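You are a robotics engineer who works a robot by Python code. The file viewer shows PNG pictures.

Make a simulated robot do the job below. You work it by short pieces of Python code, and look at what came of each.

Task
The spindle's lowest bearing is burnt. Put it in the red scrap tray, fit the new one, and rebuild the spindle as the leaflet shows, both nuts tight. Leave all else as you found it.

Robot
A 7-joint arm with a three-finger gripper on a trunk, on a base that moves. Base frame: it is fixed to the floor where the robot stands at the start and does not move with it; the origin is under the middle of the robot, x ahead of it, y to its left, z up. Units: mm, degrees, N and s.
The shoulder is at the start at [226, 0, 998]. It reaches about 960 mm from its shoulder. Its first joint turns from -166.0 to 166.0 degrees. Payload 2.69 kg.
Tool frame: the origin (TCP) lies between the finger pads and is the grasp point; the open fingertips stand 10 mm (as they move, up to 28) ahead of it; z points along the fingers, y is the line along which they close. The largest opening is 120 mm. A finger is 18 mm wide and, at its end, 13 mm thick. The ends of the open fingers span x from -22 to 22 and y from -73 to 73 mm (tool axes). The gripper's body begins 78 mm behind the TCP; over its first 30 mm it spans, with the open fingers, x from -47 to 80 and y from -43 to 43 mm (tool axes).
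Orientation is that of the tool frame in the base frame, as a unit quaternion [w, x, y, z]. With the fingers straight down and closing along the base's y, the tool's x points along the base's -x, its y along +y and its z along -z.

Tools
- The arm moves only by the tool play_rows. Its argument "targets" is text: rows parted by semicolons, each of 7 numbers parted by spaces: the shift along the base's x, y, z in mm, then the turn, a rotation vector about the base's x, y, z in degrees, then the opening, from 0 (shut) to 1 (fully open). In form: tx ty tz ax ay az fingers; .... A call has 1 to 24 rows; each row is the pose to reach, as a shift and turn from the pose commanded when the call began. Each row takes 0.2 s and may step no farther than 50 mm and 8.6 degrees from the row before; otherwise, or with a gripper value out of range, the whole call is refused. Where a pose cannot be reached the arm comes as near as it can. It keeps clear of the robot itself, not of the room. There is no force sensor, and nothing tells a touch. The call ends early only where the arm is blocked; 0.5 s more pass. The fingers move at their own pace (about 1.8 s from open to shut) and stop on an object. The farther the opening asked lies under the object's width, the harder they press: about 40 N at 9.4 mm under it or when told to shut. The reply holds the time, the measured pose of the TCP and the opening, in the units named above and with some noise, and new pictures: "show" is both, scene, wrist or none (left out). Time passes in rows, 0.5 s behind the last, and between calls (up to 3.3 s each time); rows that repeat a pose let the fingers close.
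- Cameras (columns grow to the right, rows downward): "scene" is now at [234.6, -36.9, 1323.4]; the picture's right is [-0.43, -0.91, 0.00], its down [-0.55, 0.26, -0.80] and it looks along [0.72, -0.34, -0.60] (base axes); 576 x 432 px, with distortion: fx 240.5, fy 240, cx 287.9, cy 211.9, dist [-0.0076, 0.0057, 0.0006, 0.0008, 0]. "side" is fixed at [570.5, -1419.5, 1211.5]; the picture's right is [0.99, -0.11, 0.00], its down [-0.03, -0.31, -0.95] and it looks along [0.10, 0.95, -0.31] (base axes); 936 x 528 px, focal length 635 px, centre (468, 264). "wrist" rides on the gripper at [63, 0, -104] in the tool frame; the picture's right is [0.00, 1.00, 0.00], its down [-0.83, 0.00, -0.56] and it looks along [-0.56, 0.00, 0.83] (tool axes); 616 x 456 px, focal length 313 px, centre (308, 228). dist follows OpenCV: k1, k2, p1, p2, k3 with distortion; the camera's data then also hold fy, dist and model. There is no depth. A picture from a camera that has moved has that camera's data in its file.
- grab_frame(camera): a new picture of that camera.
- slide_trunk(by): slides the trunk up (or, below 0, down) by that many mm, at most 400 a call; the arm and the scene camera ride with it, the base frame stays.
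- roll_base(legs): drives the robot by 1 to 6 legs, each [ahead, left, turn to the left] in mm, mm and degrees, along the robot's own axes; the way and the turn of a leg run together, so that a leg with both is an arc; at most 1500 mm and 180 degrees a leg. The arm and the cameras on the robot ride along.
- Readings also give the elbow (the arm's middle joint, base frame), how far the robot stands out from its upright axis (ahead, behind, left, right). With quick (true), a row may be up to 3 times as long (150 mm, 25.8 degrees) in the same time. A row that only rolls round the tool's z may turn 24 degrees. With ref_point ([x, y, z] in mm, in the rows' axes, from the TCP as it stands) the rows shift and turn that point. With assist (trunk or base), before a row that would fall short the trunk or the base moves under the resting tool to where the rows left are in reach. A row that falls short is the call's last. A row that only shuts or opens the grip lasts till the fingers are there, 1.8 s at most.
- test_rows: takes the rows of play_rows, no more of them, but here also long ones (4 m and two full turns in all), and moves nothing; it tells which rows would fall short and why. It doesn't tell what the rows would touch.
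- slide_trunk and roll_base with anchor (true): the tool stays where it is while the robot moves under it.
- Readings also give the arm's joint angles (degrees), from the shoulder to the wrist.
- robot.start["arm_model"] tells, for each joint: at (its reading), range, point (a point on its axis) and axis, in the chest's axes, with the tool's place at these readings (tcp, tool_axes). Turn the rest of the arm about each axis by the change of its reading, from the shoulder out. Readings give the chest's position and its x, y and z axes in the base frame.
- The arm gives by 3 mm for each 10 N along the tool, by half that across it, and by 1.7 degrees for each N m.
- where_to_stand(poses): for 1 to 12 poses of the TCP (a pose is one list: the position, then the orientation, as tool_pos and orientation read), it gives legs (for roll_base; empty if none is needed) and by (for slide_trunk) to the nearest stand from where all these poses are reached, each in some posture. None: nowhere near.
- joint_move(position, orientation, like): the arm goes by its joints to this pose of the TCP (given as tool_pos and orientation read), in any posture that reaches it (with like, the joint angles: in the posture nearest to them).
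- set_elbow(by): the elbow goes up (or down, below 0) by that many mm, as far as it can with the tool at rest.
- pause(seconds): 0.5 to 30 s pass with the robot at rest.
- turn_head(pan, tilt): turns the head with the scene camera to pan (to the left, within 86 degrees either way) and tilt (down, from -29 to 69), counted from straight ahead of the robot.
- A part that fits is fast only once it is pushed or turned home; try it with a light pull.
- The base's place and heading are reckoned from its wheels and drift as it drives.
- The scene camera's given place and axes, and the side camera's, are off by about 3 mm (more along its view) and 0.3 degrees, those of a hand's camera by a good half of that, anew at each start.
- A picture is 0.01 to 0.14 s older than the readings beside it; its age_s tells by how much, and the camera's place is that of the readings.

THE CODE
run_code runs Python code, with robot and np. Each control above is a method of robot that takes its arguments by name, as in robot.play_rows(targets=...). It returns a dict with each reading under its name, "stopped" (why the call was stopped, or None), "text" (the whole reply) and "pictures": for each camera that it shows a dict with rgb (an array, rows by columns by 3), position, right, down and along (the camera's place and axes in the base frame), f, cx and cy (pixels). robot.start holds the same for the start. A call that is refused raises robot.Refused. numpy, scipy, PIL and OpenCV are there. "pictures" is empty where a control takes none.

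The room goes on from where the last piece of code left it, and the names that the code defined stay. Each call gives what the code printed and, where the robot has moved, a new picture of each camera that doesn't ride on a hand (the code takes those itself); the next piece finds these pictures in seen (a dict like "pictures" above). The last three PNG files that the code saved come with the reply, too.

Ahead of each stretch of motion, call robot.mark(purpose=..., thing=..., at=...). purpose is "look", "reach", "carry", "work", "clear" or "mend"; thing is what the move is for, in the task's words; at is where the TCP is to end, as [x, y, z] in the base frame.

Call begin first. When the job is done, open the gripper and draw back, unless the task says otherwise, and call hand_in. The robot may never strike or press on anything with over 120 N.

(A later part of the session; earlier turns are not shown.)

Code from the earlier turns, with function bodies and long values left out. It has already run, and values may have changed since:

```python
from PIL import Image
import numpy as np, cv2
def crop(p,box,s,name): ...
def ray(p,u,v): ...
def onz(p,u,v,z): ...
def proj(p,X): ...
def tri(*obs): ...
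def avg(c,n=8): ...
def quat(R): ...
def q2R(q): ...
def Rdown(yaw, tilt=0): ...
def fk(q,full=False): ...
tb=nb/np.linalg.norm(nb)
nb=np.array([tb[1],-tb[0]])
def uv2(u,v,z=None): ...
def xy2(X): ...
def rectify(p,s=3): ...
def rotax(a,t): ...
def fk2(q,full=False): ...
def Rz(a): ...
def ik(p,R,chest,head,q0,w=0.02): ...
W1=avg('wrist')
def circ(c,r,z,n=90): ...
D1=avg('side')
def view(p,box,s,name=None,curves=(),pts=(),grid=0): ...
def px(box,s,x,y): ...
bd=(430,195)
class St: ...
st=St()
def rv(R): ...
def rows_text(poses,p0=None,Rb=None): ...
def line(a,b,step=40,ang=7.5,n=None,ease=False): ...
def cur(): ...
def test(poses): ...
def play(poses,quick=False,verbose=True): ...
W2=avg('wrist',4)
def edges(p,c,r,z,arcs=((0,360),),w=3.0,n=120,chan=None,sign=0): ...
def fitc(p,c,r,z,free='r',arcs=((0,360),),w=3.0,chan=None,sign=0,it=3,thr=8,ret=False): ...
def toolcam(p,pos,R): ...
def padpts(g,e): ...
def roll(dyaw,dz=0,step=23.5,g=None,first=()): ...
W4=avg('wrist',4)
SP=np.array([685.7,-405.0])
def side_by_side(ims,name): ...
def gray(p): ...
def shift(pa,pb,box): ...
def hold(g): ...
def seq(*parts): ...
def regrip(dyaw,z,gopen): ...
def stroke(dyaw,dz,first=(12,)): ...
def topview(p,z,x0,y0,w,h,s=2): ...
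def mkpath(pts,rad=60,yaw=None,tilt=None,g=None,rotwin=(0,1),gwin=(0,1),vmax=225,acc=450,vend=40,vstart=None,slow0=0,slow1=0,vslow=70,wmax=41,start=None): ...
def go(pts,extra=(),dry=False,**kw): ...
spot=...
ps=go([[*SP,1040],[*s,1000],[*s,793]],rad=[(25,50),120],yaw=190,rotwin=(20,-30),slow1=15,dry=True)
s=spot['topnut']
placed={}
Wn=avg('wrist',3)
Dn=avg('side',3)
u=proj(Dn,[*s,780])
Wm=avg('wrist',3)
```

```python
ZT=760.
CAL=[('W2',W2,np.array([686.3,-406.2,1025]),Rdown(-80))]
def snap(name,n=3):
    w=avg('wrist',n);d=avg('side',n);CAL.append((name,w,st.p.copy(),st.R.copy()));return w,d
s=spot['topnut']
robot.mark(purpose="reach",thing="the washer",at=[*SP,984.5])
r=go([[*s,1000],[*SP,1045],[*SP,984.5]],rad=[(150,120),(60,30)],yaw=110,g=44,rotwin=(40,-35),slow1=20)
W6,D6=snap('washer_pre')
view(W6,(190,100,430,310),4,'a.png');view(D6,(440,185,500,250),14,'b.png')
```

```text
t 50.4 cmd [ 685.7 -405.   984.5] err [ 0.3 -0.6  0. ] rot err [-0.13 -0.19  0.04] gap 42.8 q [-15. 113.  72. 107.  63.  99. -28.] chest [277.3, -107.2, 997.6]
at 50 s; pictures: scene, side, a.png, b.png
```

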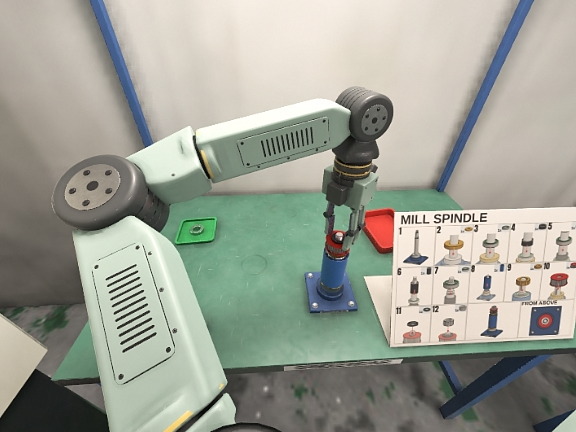

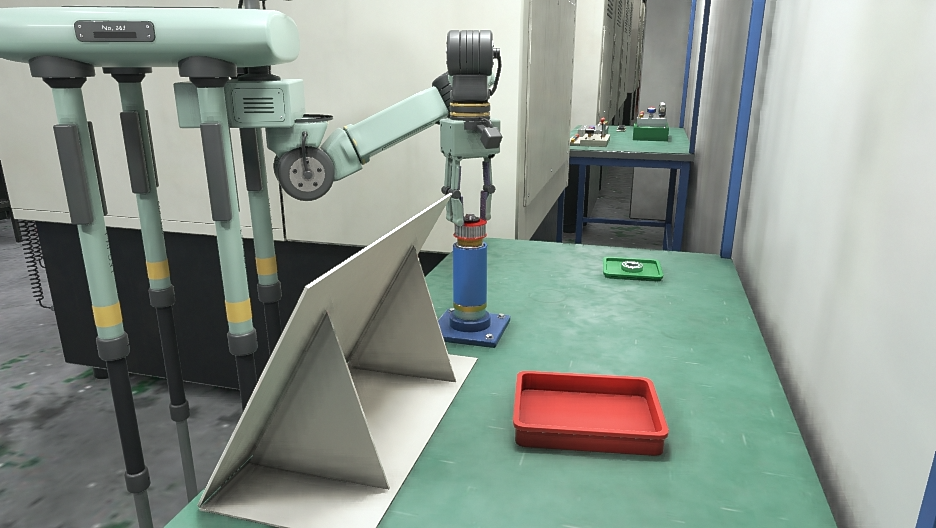

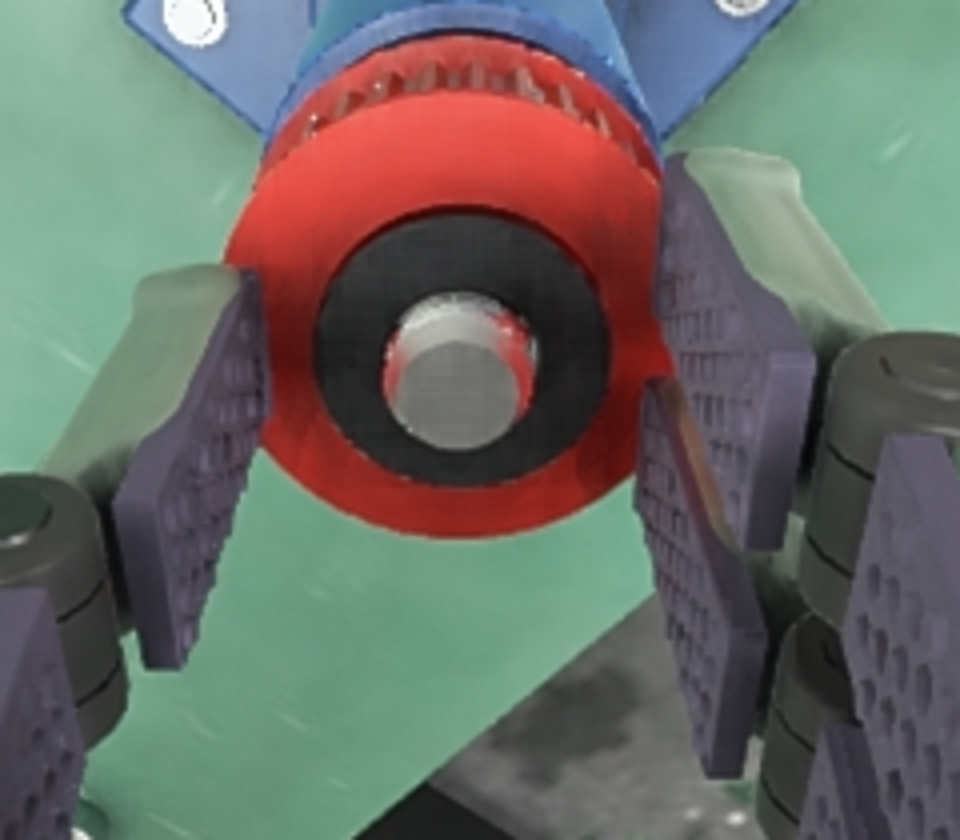

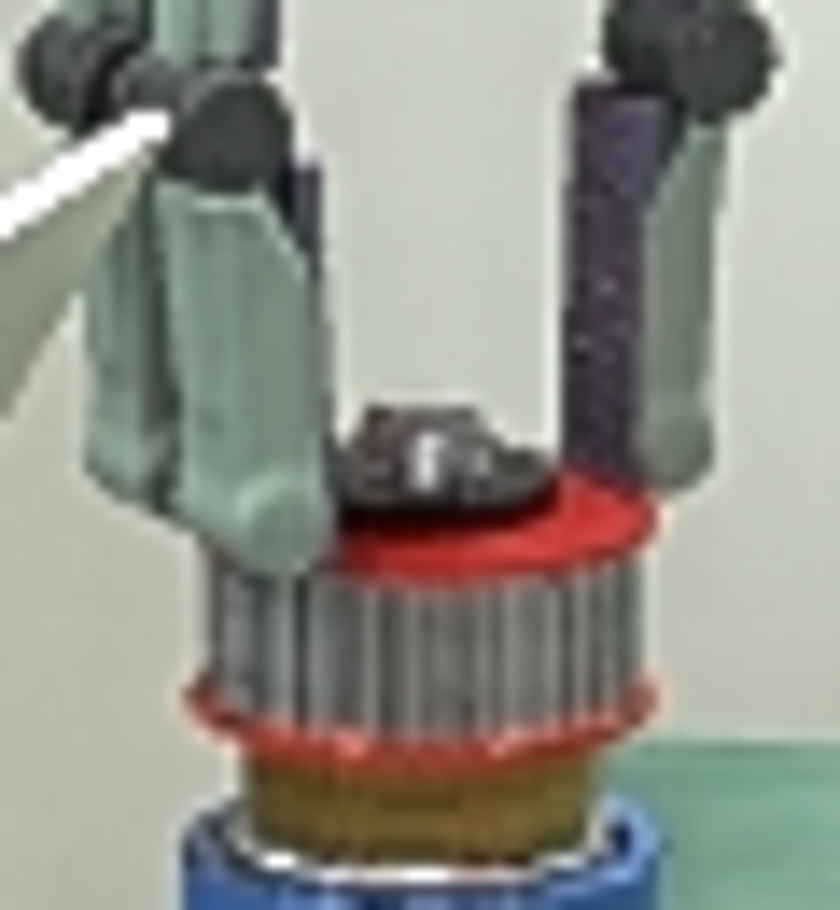

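```python
r=play(hold(20))
W7=avg('wrist',3);D7=avg('side',3)
view(W7,(190,100,430,310),4,'a.png');view(D7,(440,185,500,250),14,'b.png')
print(fitc(W6,SP,28.2,956,w=4,chan=(1,-1,0),sign=-1),fitc(W6,SP,16,960,w=4),fitc(W6,SP,6,968,w=4))
```

```text
t 51.4 cmd [ 685.7 -405.   984.5] err [-0.5 -0.1  0.5] rot err [-0.07 -0.09  0.04] gap 33.1 q [-15. 113.  72. 107.  63.  99. -28.] chest [277.3, -107.3, 997.6]
[ 687.46 -403.24  956.     28.54    0.11    0.91] [ 686.96 -403.45  960.     17.62    0.13    0.86] [ 687.03 -402.11  968.      6.76    0.07    0.83]
at 51 s; pictures: scene, side, a.png, b.png
```

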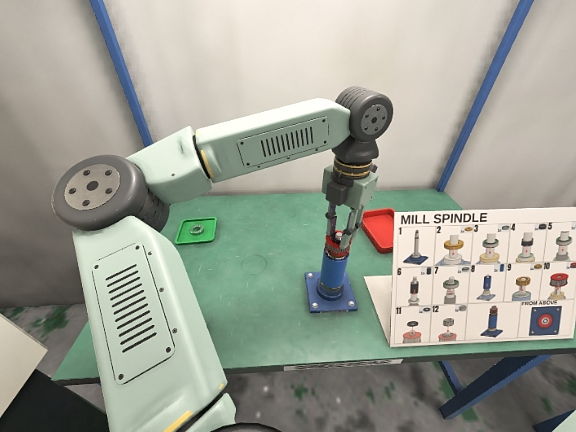

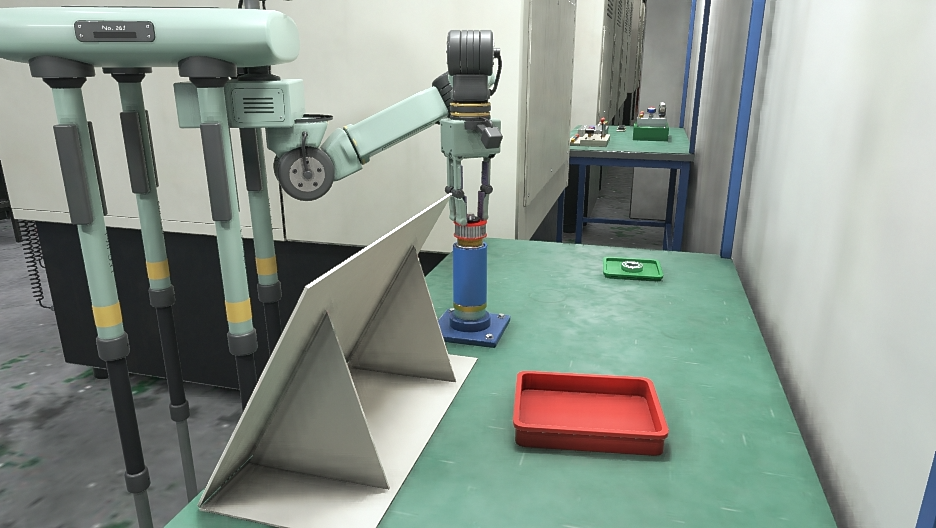

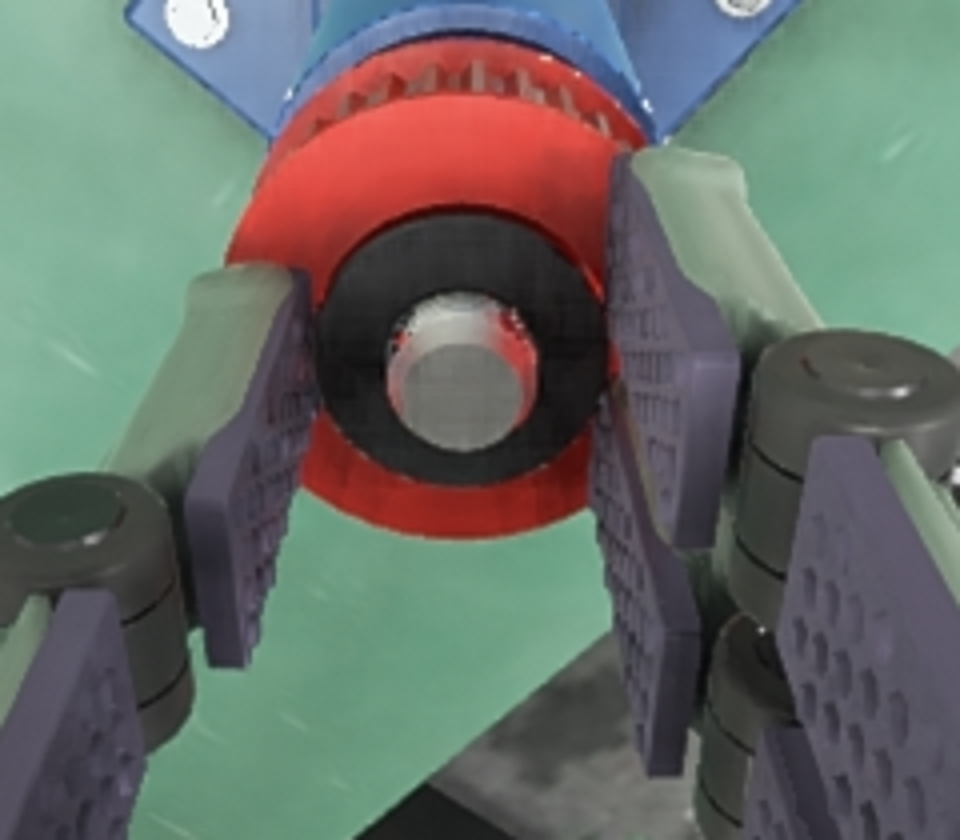

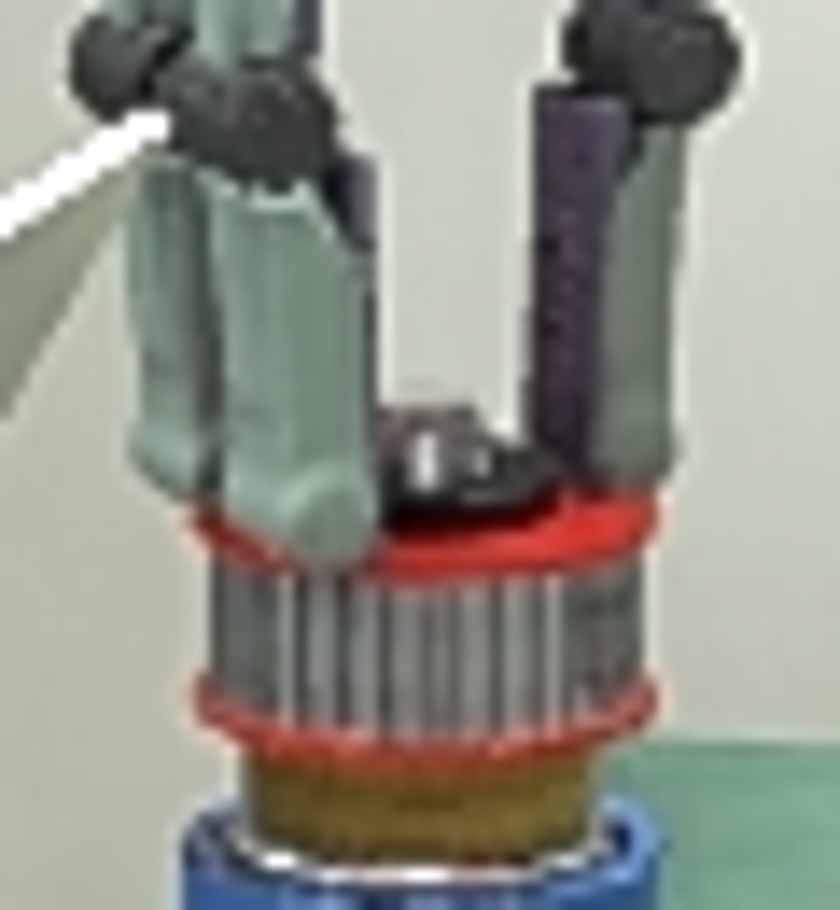

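```python
s=spot['washer']
robot.mark(purpose="carry",thing="the washer",at=[*s,787.4])
r=go([[*SP,1040],[*s,990],[*s,787.4]],rad=[(25,50),120],yaw=50,rotwin=(30,-30),slow0=15,slow1=15)
Wn=avg('wrist',3);Dn=avg('side',3)
u=proj(Dn,[*s,780])
view(Wn,(190,100,430,310),4,'a.png');view(Dn,(u[0]-30,u[1]-35,u[0]+30,u[1]+20),12,'b.png',pts=[[*s,760]])
view(Dn,(440,195,500,250),14,'c.png')
```

```text
t 54.8 cmd [ 807.66 -108.59  787.4 ] err [ 1.04 -0.81  1.7 ] rot err [-0.15  0.06 -0.1 ] gap 33.1 q [-58.  92.  87. 118.  86.  92.  71.] chest [277.1, -107.2, 997.6]
at 55 s; pictures: scene, side, a.png, b.png, c.png
```

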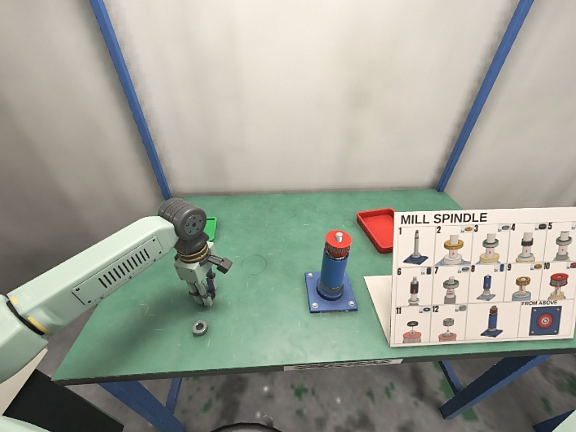

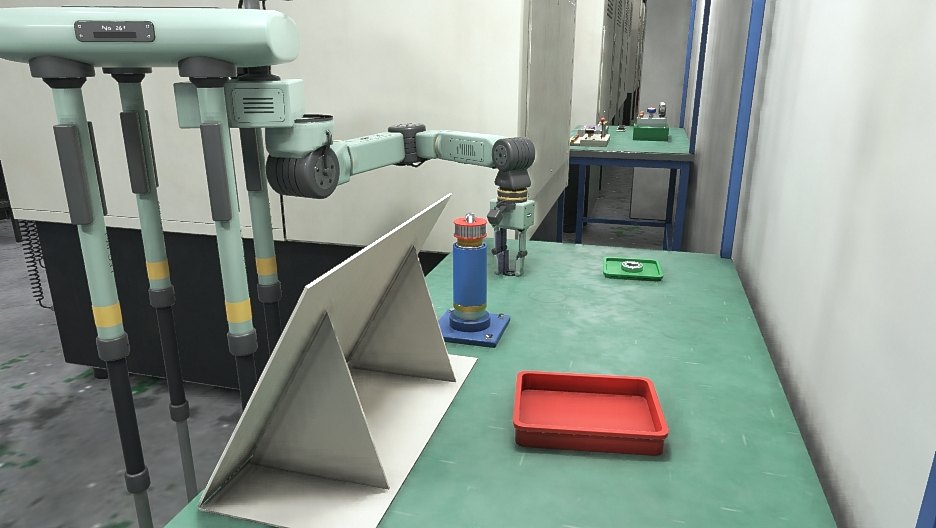

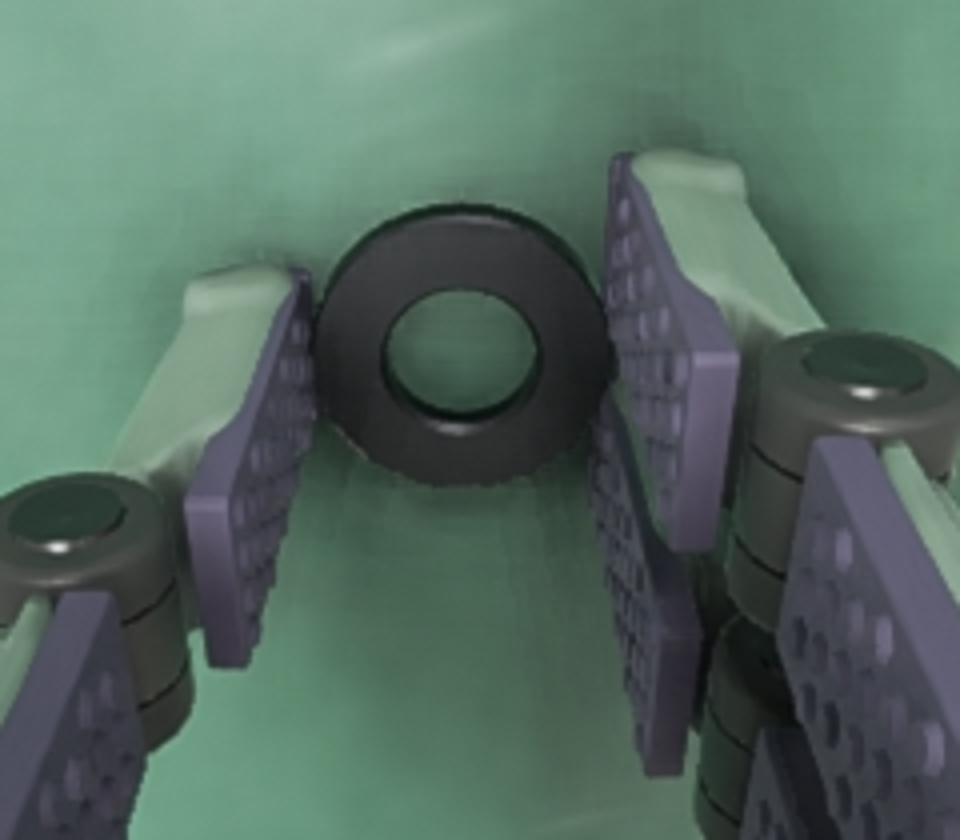

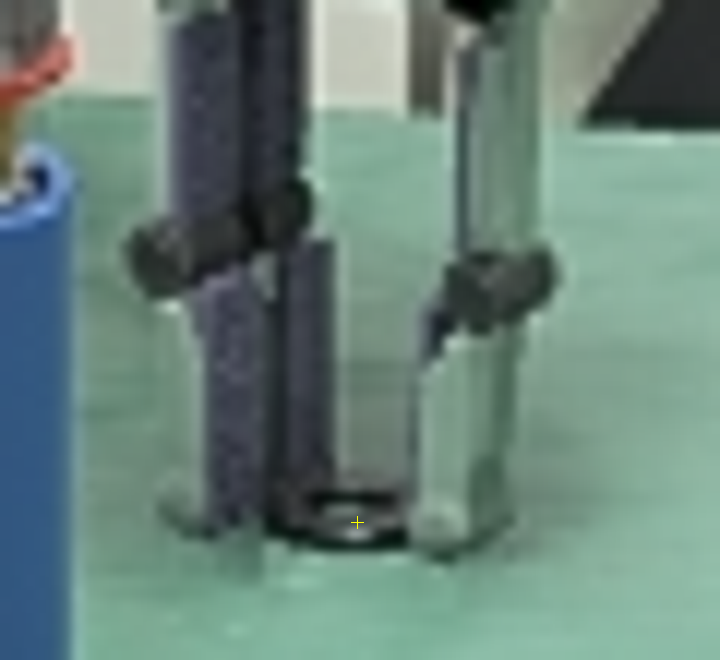

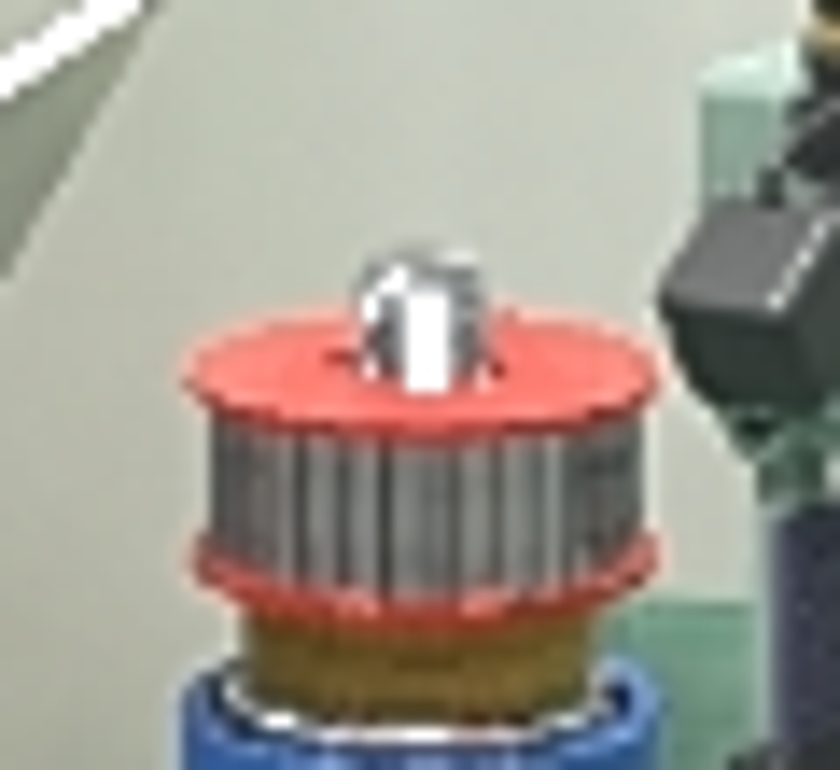

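```python
robot.mark(purpose="clear",thing="the washer",at=list(st.p))
r=play(hold(45));placed['washer']=cur();placed_yaw=dict(topnut=190,washer=50)
Wm=avg('wrist',3);print(shift(Wn,Wm,(280,150,332,222)));REF={'washer':Wm}
s=spot['washer']
robot.mark(purpose="reach",thing="the pulley",at=[*SP,958.5])
r=go([[*s,990],[*SP,1045],[*SP,958.5]],rad=[(150,120),(60,35)],yaw=-6,g=70,rotwin=(40,-50),gwin=(30,-80),slow1=20)
W8,D8=snap('pulley_pre')
view(W8,(170,100,450,330),4,'a.png');view(D8,(440,185,500,250),14,'b.png')
```

```text
t 55.3 cmd [ 807.66 -108.59  787.4 ] err [ 1.14 -1.01  1.6 ] rot err [-0.15  0.06 -0.1 ] gap 44.6 q [-58.  92.  87. 118.  86.  92.  71.] chest [277.3, -107.3, 997.4]
(np.float64(0.20000000000000018), np.float64(0.20000000000000018), 0.98)
t 58.9 cmd [ 685.7 -405.   958.5] err [ 0.4 -0.6  0.8] rot err [ 0.11 -0.12 -0.31] gap 69.3 q [-16. 113.  75. 110.  64.  95.  88.] chest [278.1, -106.8, 998.4]
at 59 s; pictures: scene, side, a.png, b.png
```

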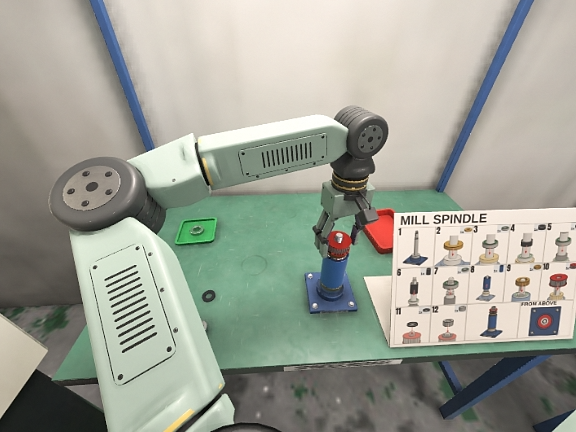

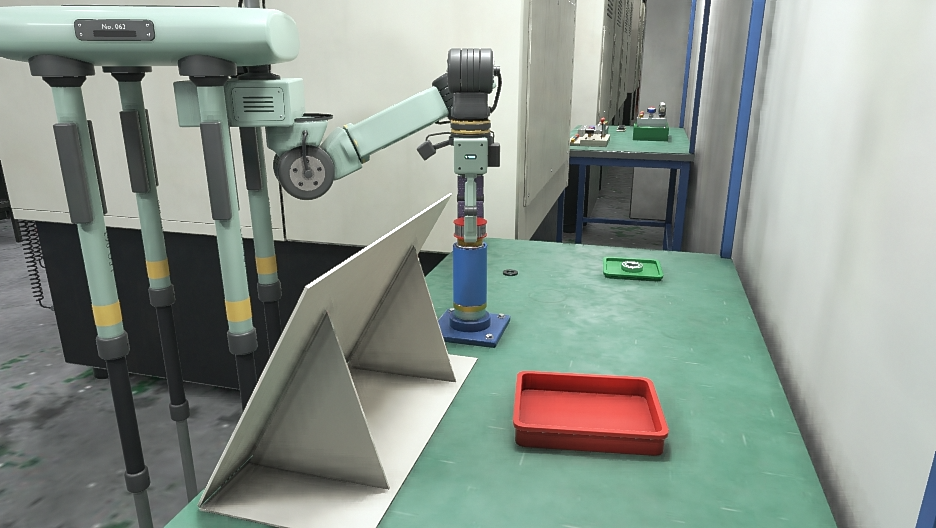

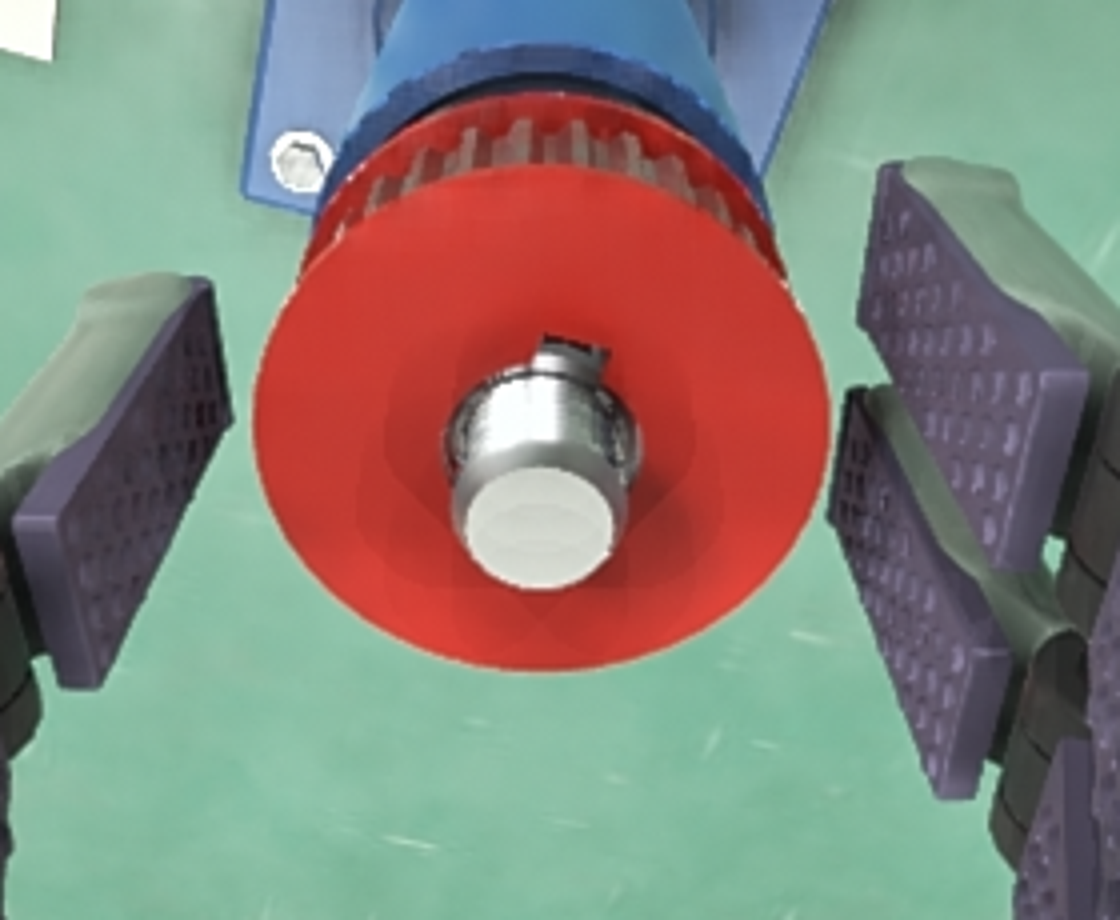

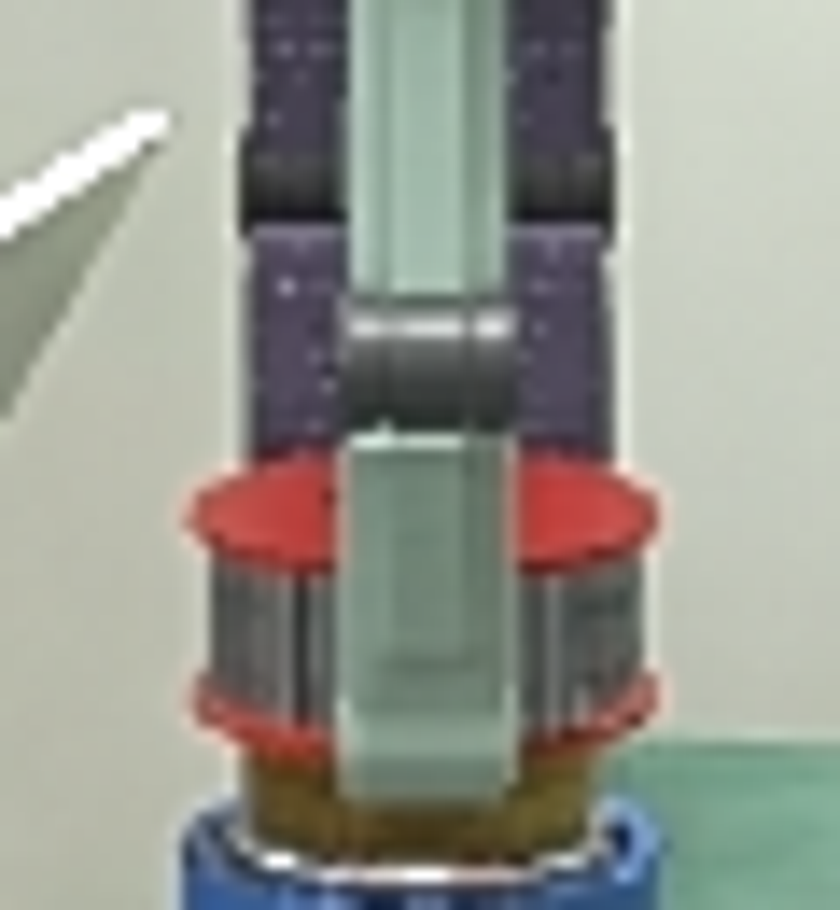

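```python
r=play(hold(42));W9=avg('wrist',3);REF['pulley_seated']=W9
robot.mark(purpose="carry",thing="the pulley",at=[*SP,1003])
r=go([[*SP,1003]],vmax=60,vend=30)
W10,D10=snap('pulley_hover');REF['pulley_hover']=W10
side_by_side([view(w,(220,110,400,290),4) for w in (W9,W10)],'a.png');view(D10,(440,170,500,250),12,'b.png')
```

```text
t 59.9 cmd [ 685.7 -405.   958.5] err [ 0.4 -0.7  0.8] rot err [ 0.11 -0.12 -0.31] gap 54.8 q [-16. 113.  75. 110.  64.  95.  88.] chest [278.1, -106.8, 998.4]
t 61.1 cmd [ 685.7 -405.  1003. ] err [ 0.1  0.1 -0.4] rot err [ 0.11 -0.12 -0.31] gap 54.8 q [-16. 115.  72. 105.  60.  99.  90.] chest [278.1, -106.8, 998.4]
at 61 s; pictures: scene, side, a.png, b.png
```

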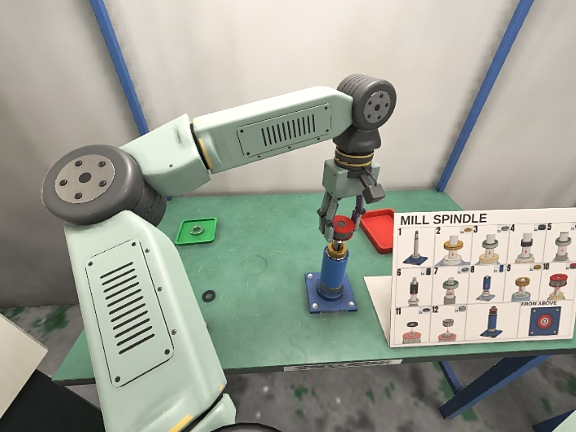

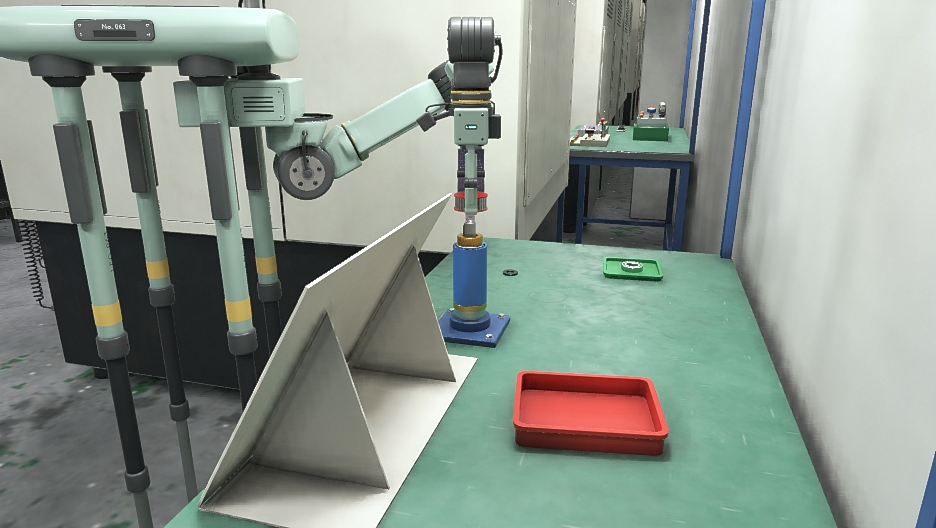

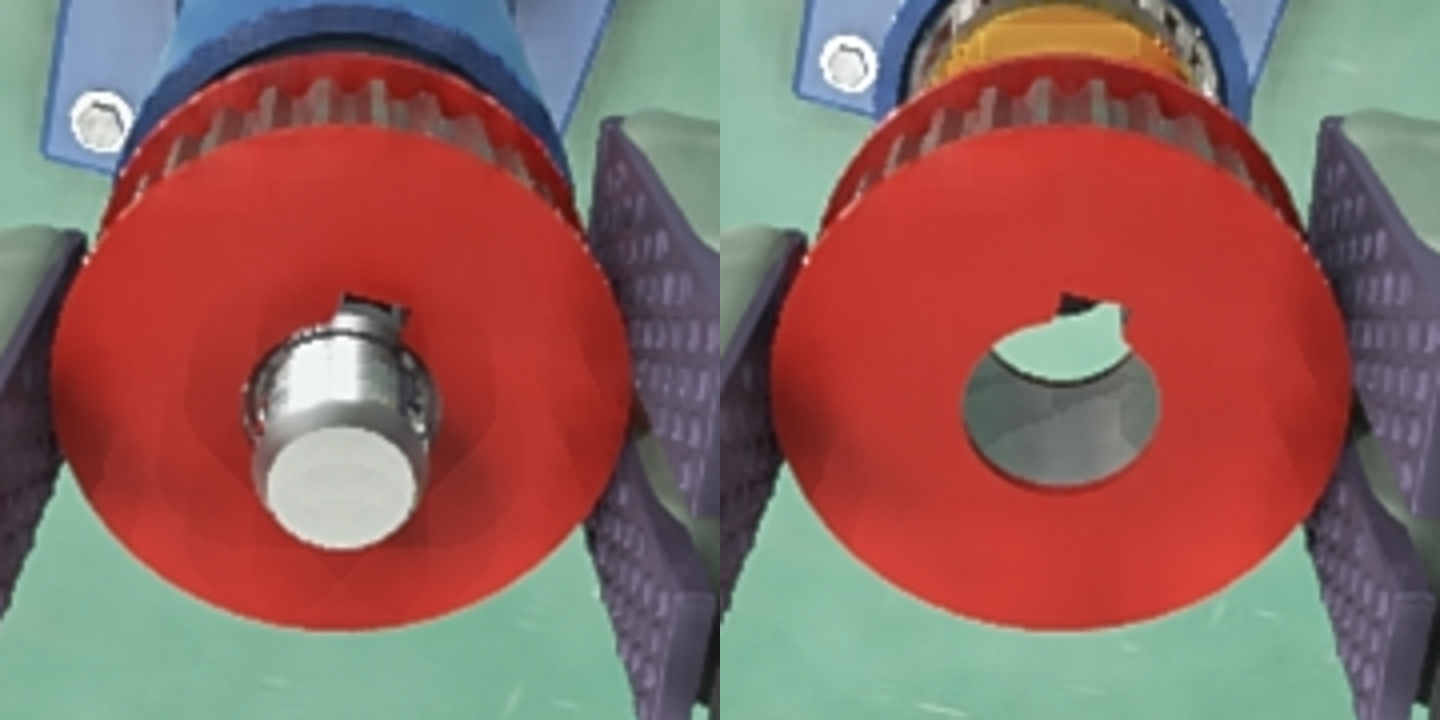

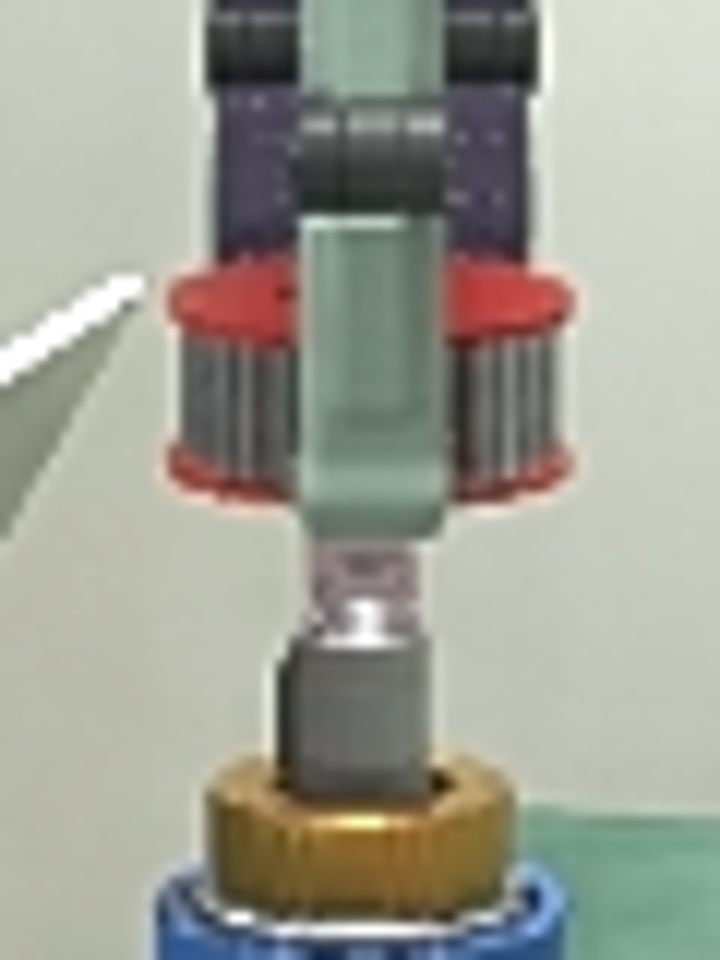

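```python
s=spot['pulley']
robot.mark(purpose="carry",thing="the pulley",at=[*s,788])
go([[*SP,1030],[*s,980],[*s,788]],rad=[(20,50),120],yaw=-28,rotwin=(20,-30),slow1=15,dry=True)
r=go([[*SP,1030],[*s,980],[*s,788]],rad=[(20,50),120],yaw=-28,rotwin=(20,-30),slow1=15)
Wn=avg('wrist',3)
robot.mark(purpose="clear",thing="the pulley",at=list(st.p))
r=play(hold(68));placed['pulley']=cur();placed_yaw['pulley']=-28
Wm=avg('wrist',3);REF['pulley']=Wm;print(shift(Wn,Wm,(270,160,345,240)))
Dn=avg('side',4)
side_by_side([view(w,(220,110,400,290),4) for w in (Wn,Wm)],'a.png');view(Dn,(445,205,495,260),16,'b.png',[circ(SP-[1.2,0],21,931),circ(SP-[1.2,0],28.5,917),circ(SP-[1.2,0],6.7,968)])
```

```text
13 rows
every row is in reach
t 64.3 cmd [ 952.33 -258.24  788.  ] err [ 0.67 -0.06  0.6 ] rot err [ 0.06  0.22 -0.02] gap 54.8 q [-25.  91.  88.  80.  89.  92. 153.] chest [278.1, -106.8, 998.4]
t 64.9 cmd [ 952.33 -258.24  788.  ] err [ 0.77 -0.06  0.5 ] rot err [ 0.06  0.22 -0.02] gap 68.1 q [-25.  91.  88.  80.  89.  92. 153.] chest [278.1, -106.8, 998.4]
(np.float64(-0.5999999999999996), np.float64(-3.5), 0.99)
at 65 s; pictures: scene, side, a.png, b.png
```

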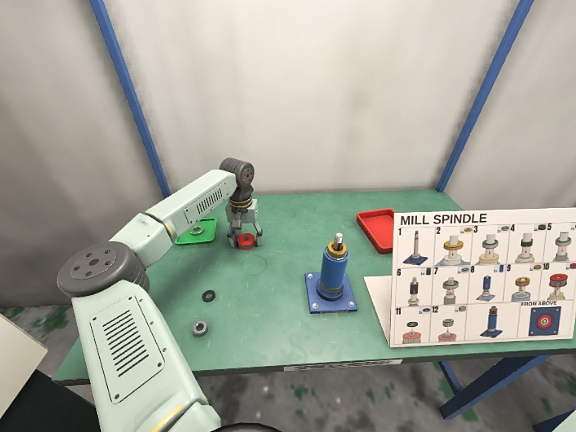

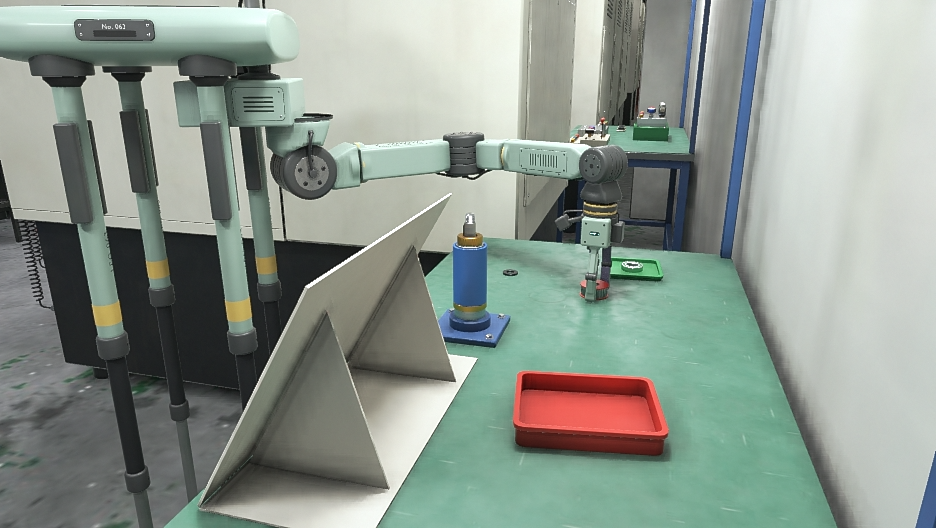

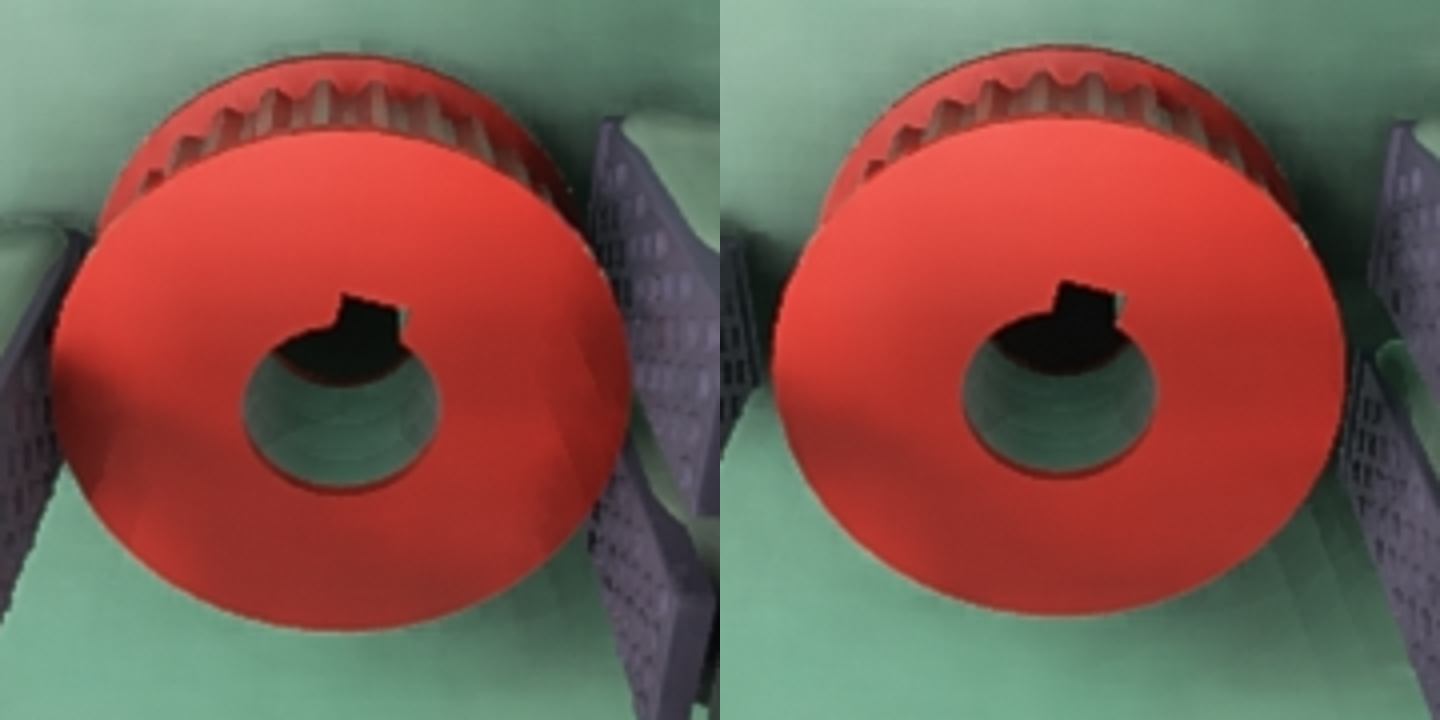

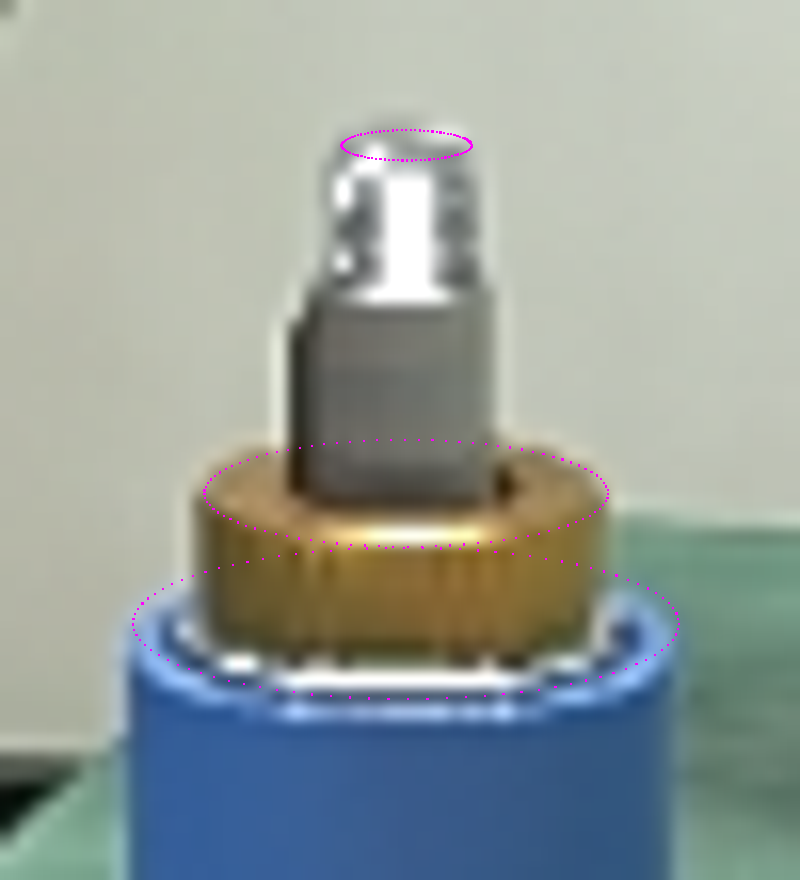

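```python
s=spot['pulley']
robot.mark(purpose="reach",thing="the brass nut",at=[*SP,949.5])
r=go([[*s,985],[*SP,1050],[*SP,949.5]],rad=[(140,120),(60,40)],yaw=-88,g=54,rotwin=(60,-40),gwin=(60,-60),slow1=20)
W11,D11=snap('brass_pre')
view(W11,(190,100,430,310),4,'a.png');view(D11,(440,195,500,260),14,'b.png')
```

```text
t 68.3 cmd [ 685.7 -405.   949.5] err [0.3 0.1 0.3] rot err [-0.08 -0.08 -0.22] gap 53.3 q [-14. 104.  71. 110.  70. 103. 167.] chest [277.0, -105.9, 998.5]
at 68 s; pictures: scene, side, a.png, b.png
```

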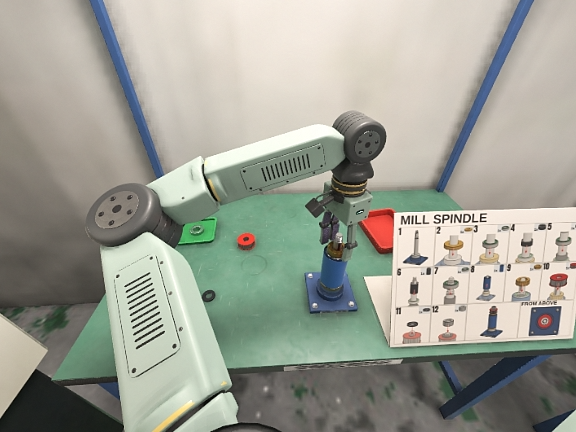

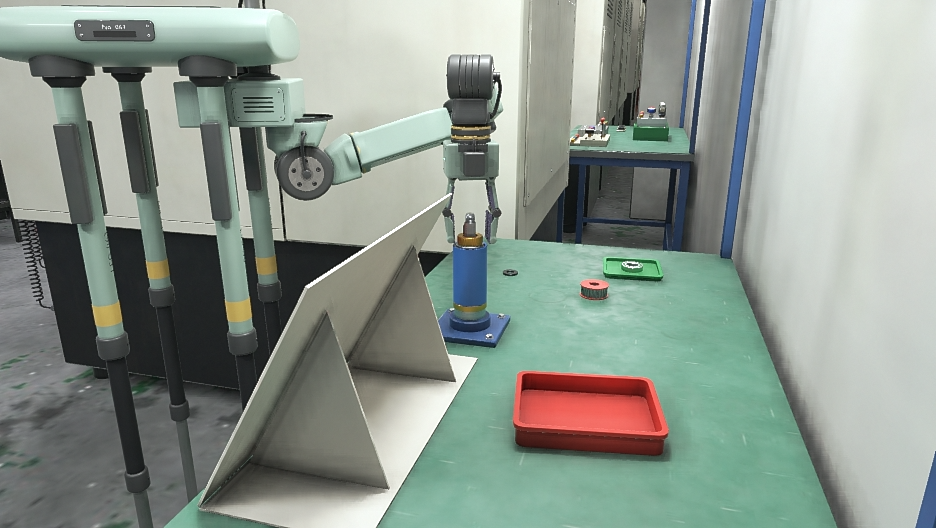

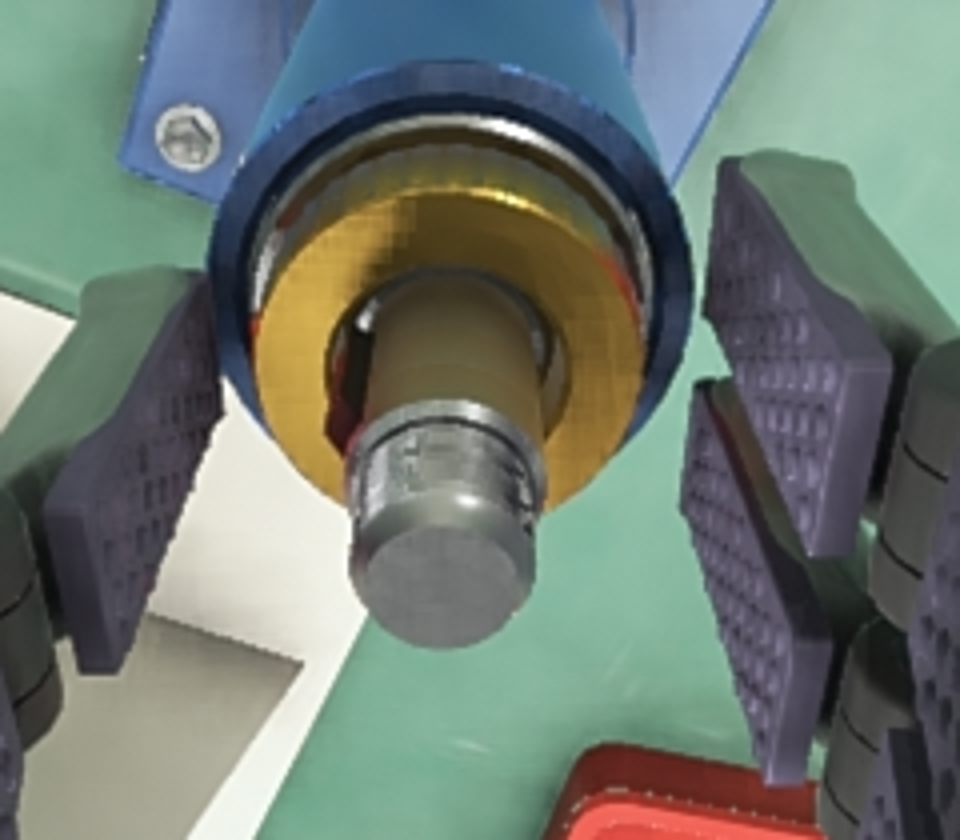

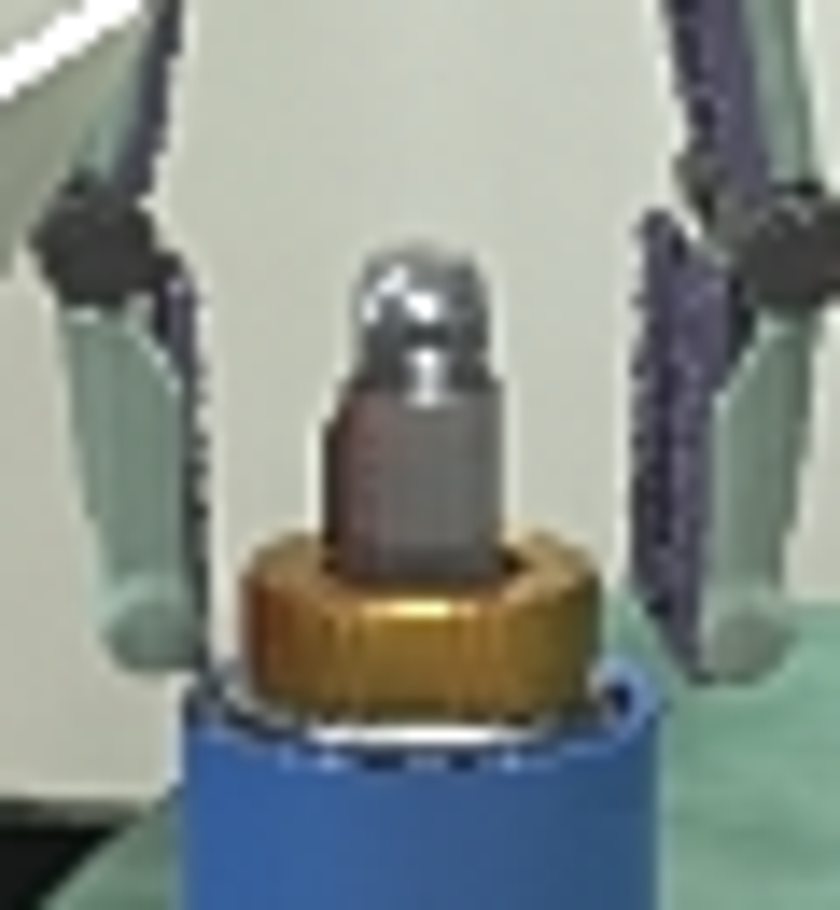

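```python
SP=np.array([684.9,-405.0])
robot.mark(purpose="work",thing="the brass nut",at=[*SP,952.5])
r=play([(np.array([*SP,949.5]),st.R,50),(np.array([*SP,949.5]),st.R,0)])
Wa=avg('wrist',2);Da=avg('side',3)
r=stroke(336,3.0,first=(8,22));nst=1
Wb=avg('wrist',2);Db=avg('side',3);Dprev=Db
side_by_side([view(d,(448,200,492,260),10) for d in (Da,Db)],'b.png');side_by_side([view(w,(230,110,380,280),4) for w in (Wa,Wb)],'a.png')
```

```text
t 69.4 cmd [ 684.9 -405.   949.5] err [ 0.4 -1.1 -0.3] rot err [-0.16 -0.   -0.38] gap 41.1 q [-14. 104.  71. 111.  70. 103. 167.] chest [277.1, -105.9, 998.5]
t 73.0 cmd [ 684.9 -405.   952.5] err [-0.2  0.  -1.5] rot err [ 0.16 -0.03  0.08] gap 40.9 q [ -16.  113.   76.  111.   64.   94. -166.] chest [278.4, -106.7, 998.9]
at 73 s; pictures: scene, side, b.png, a.png
```

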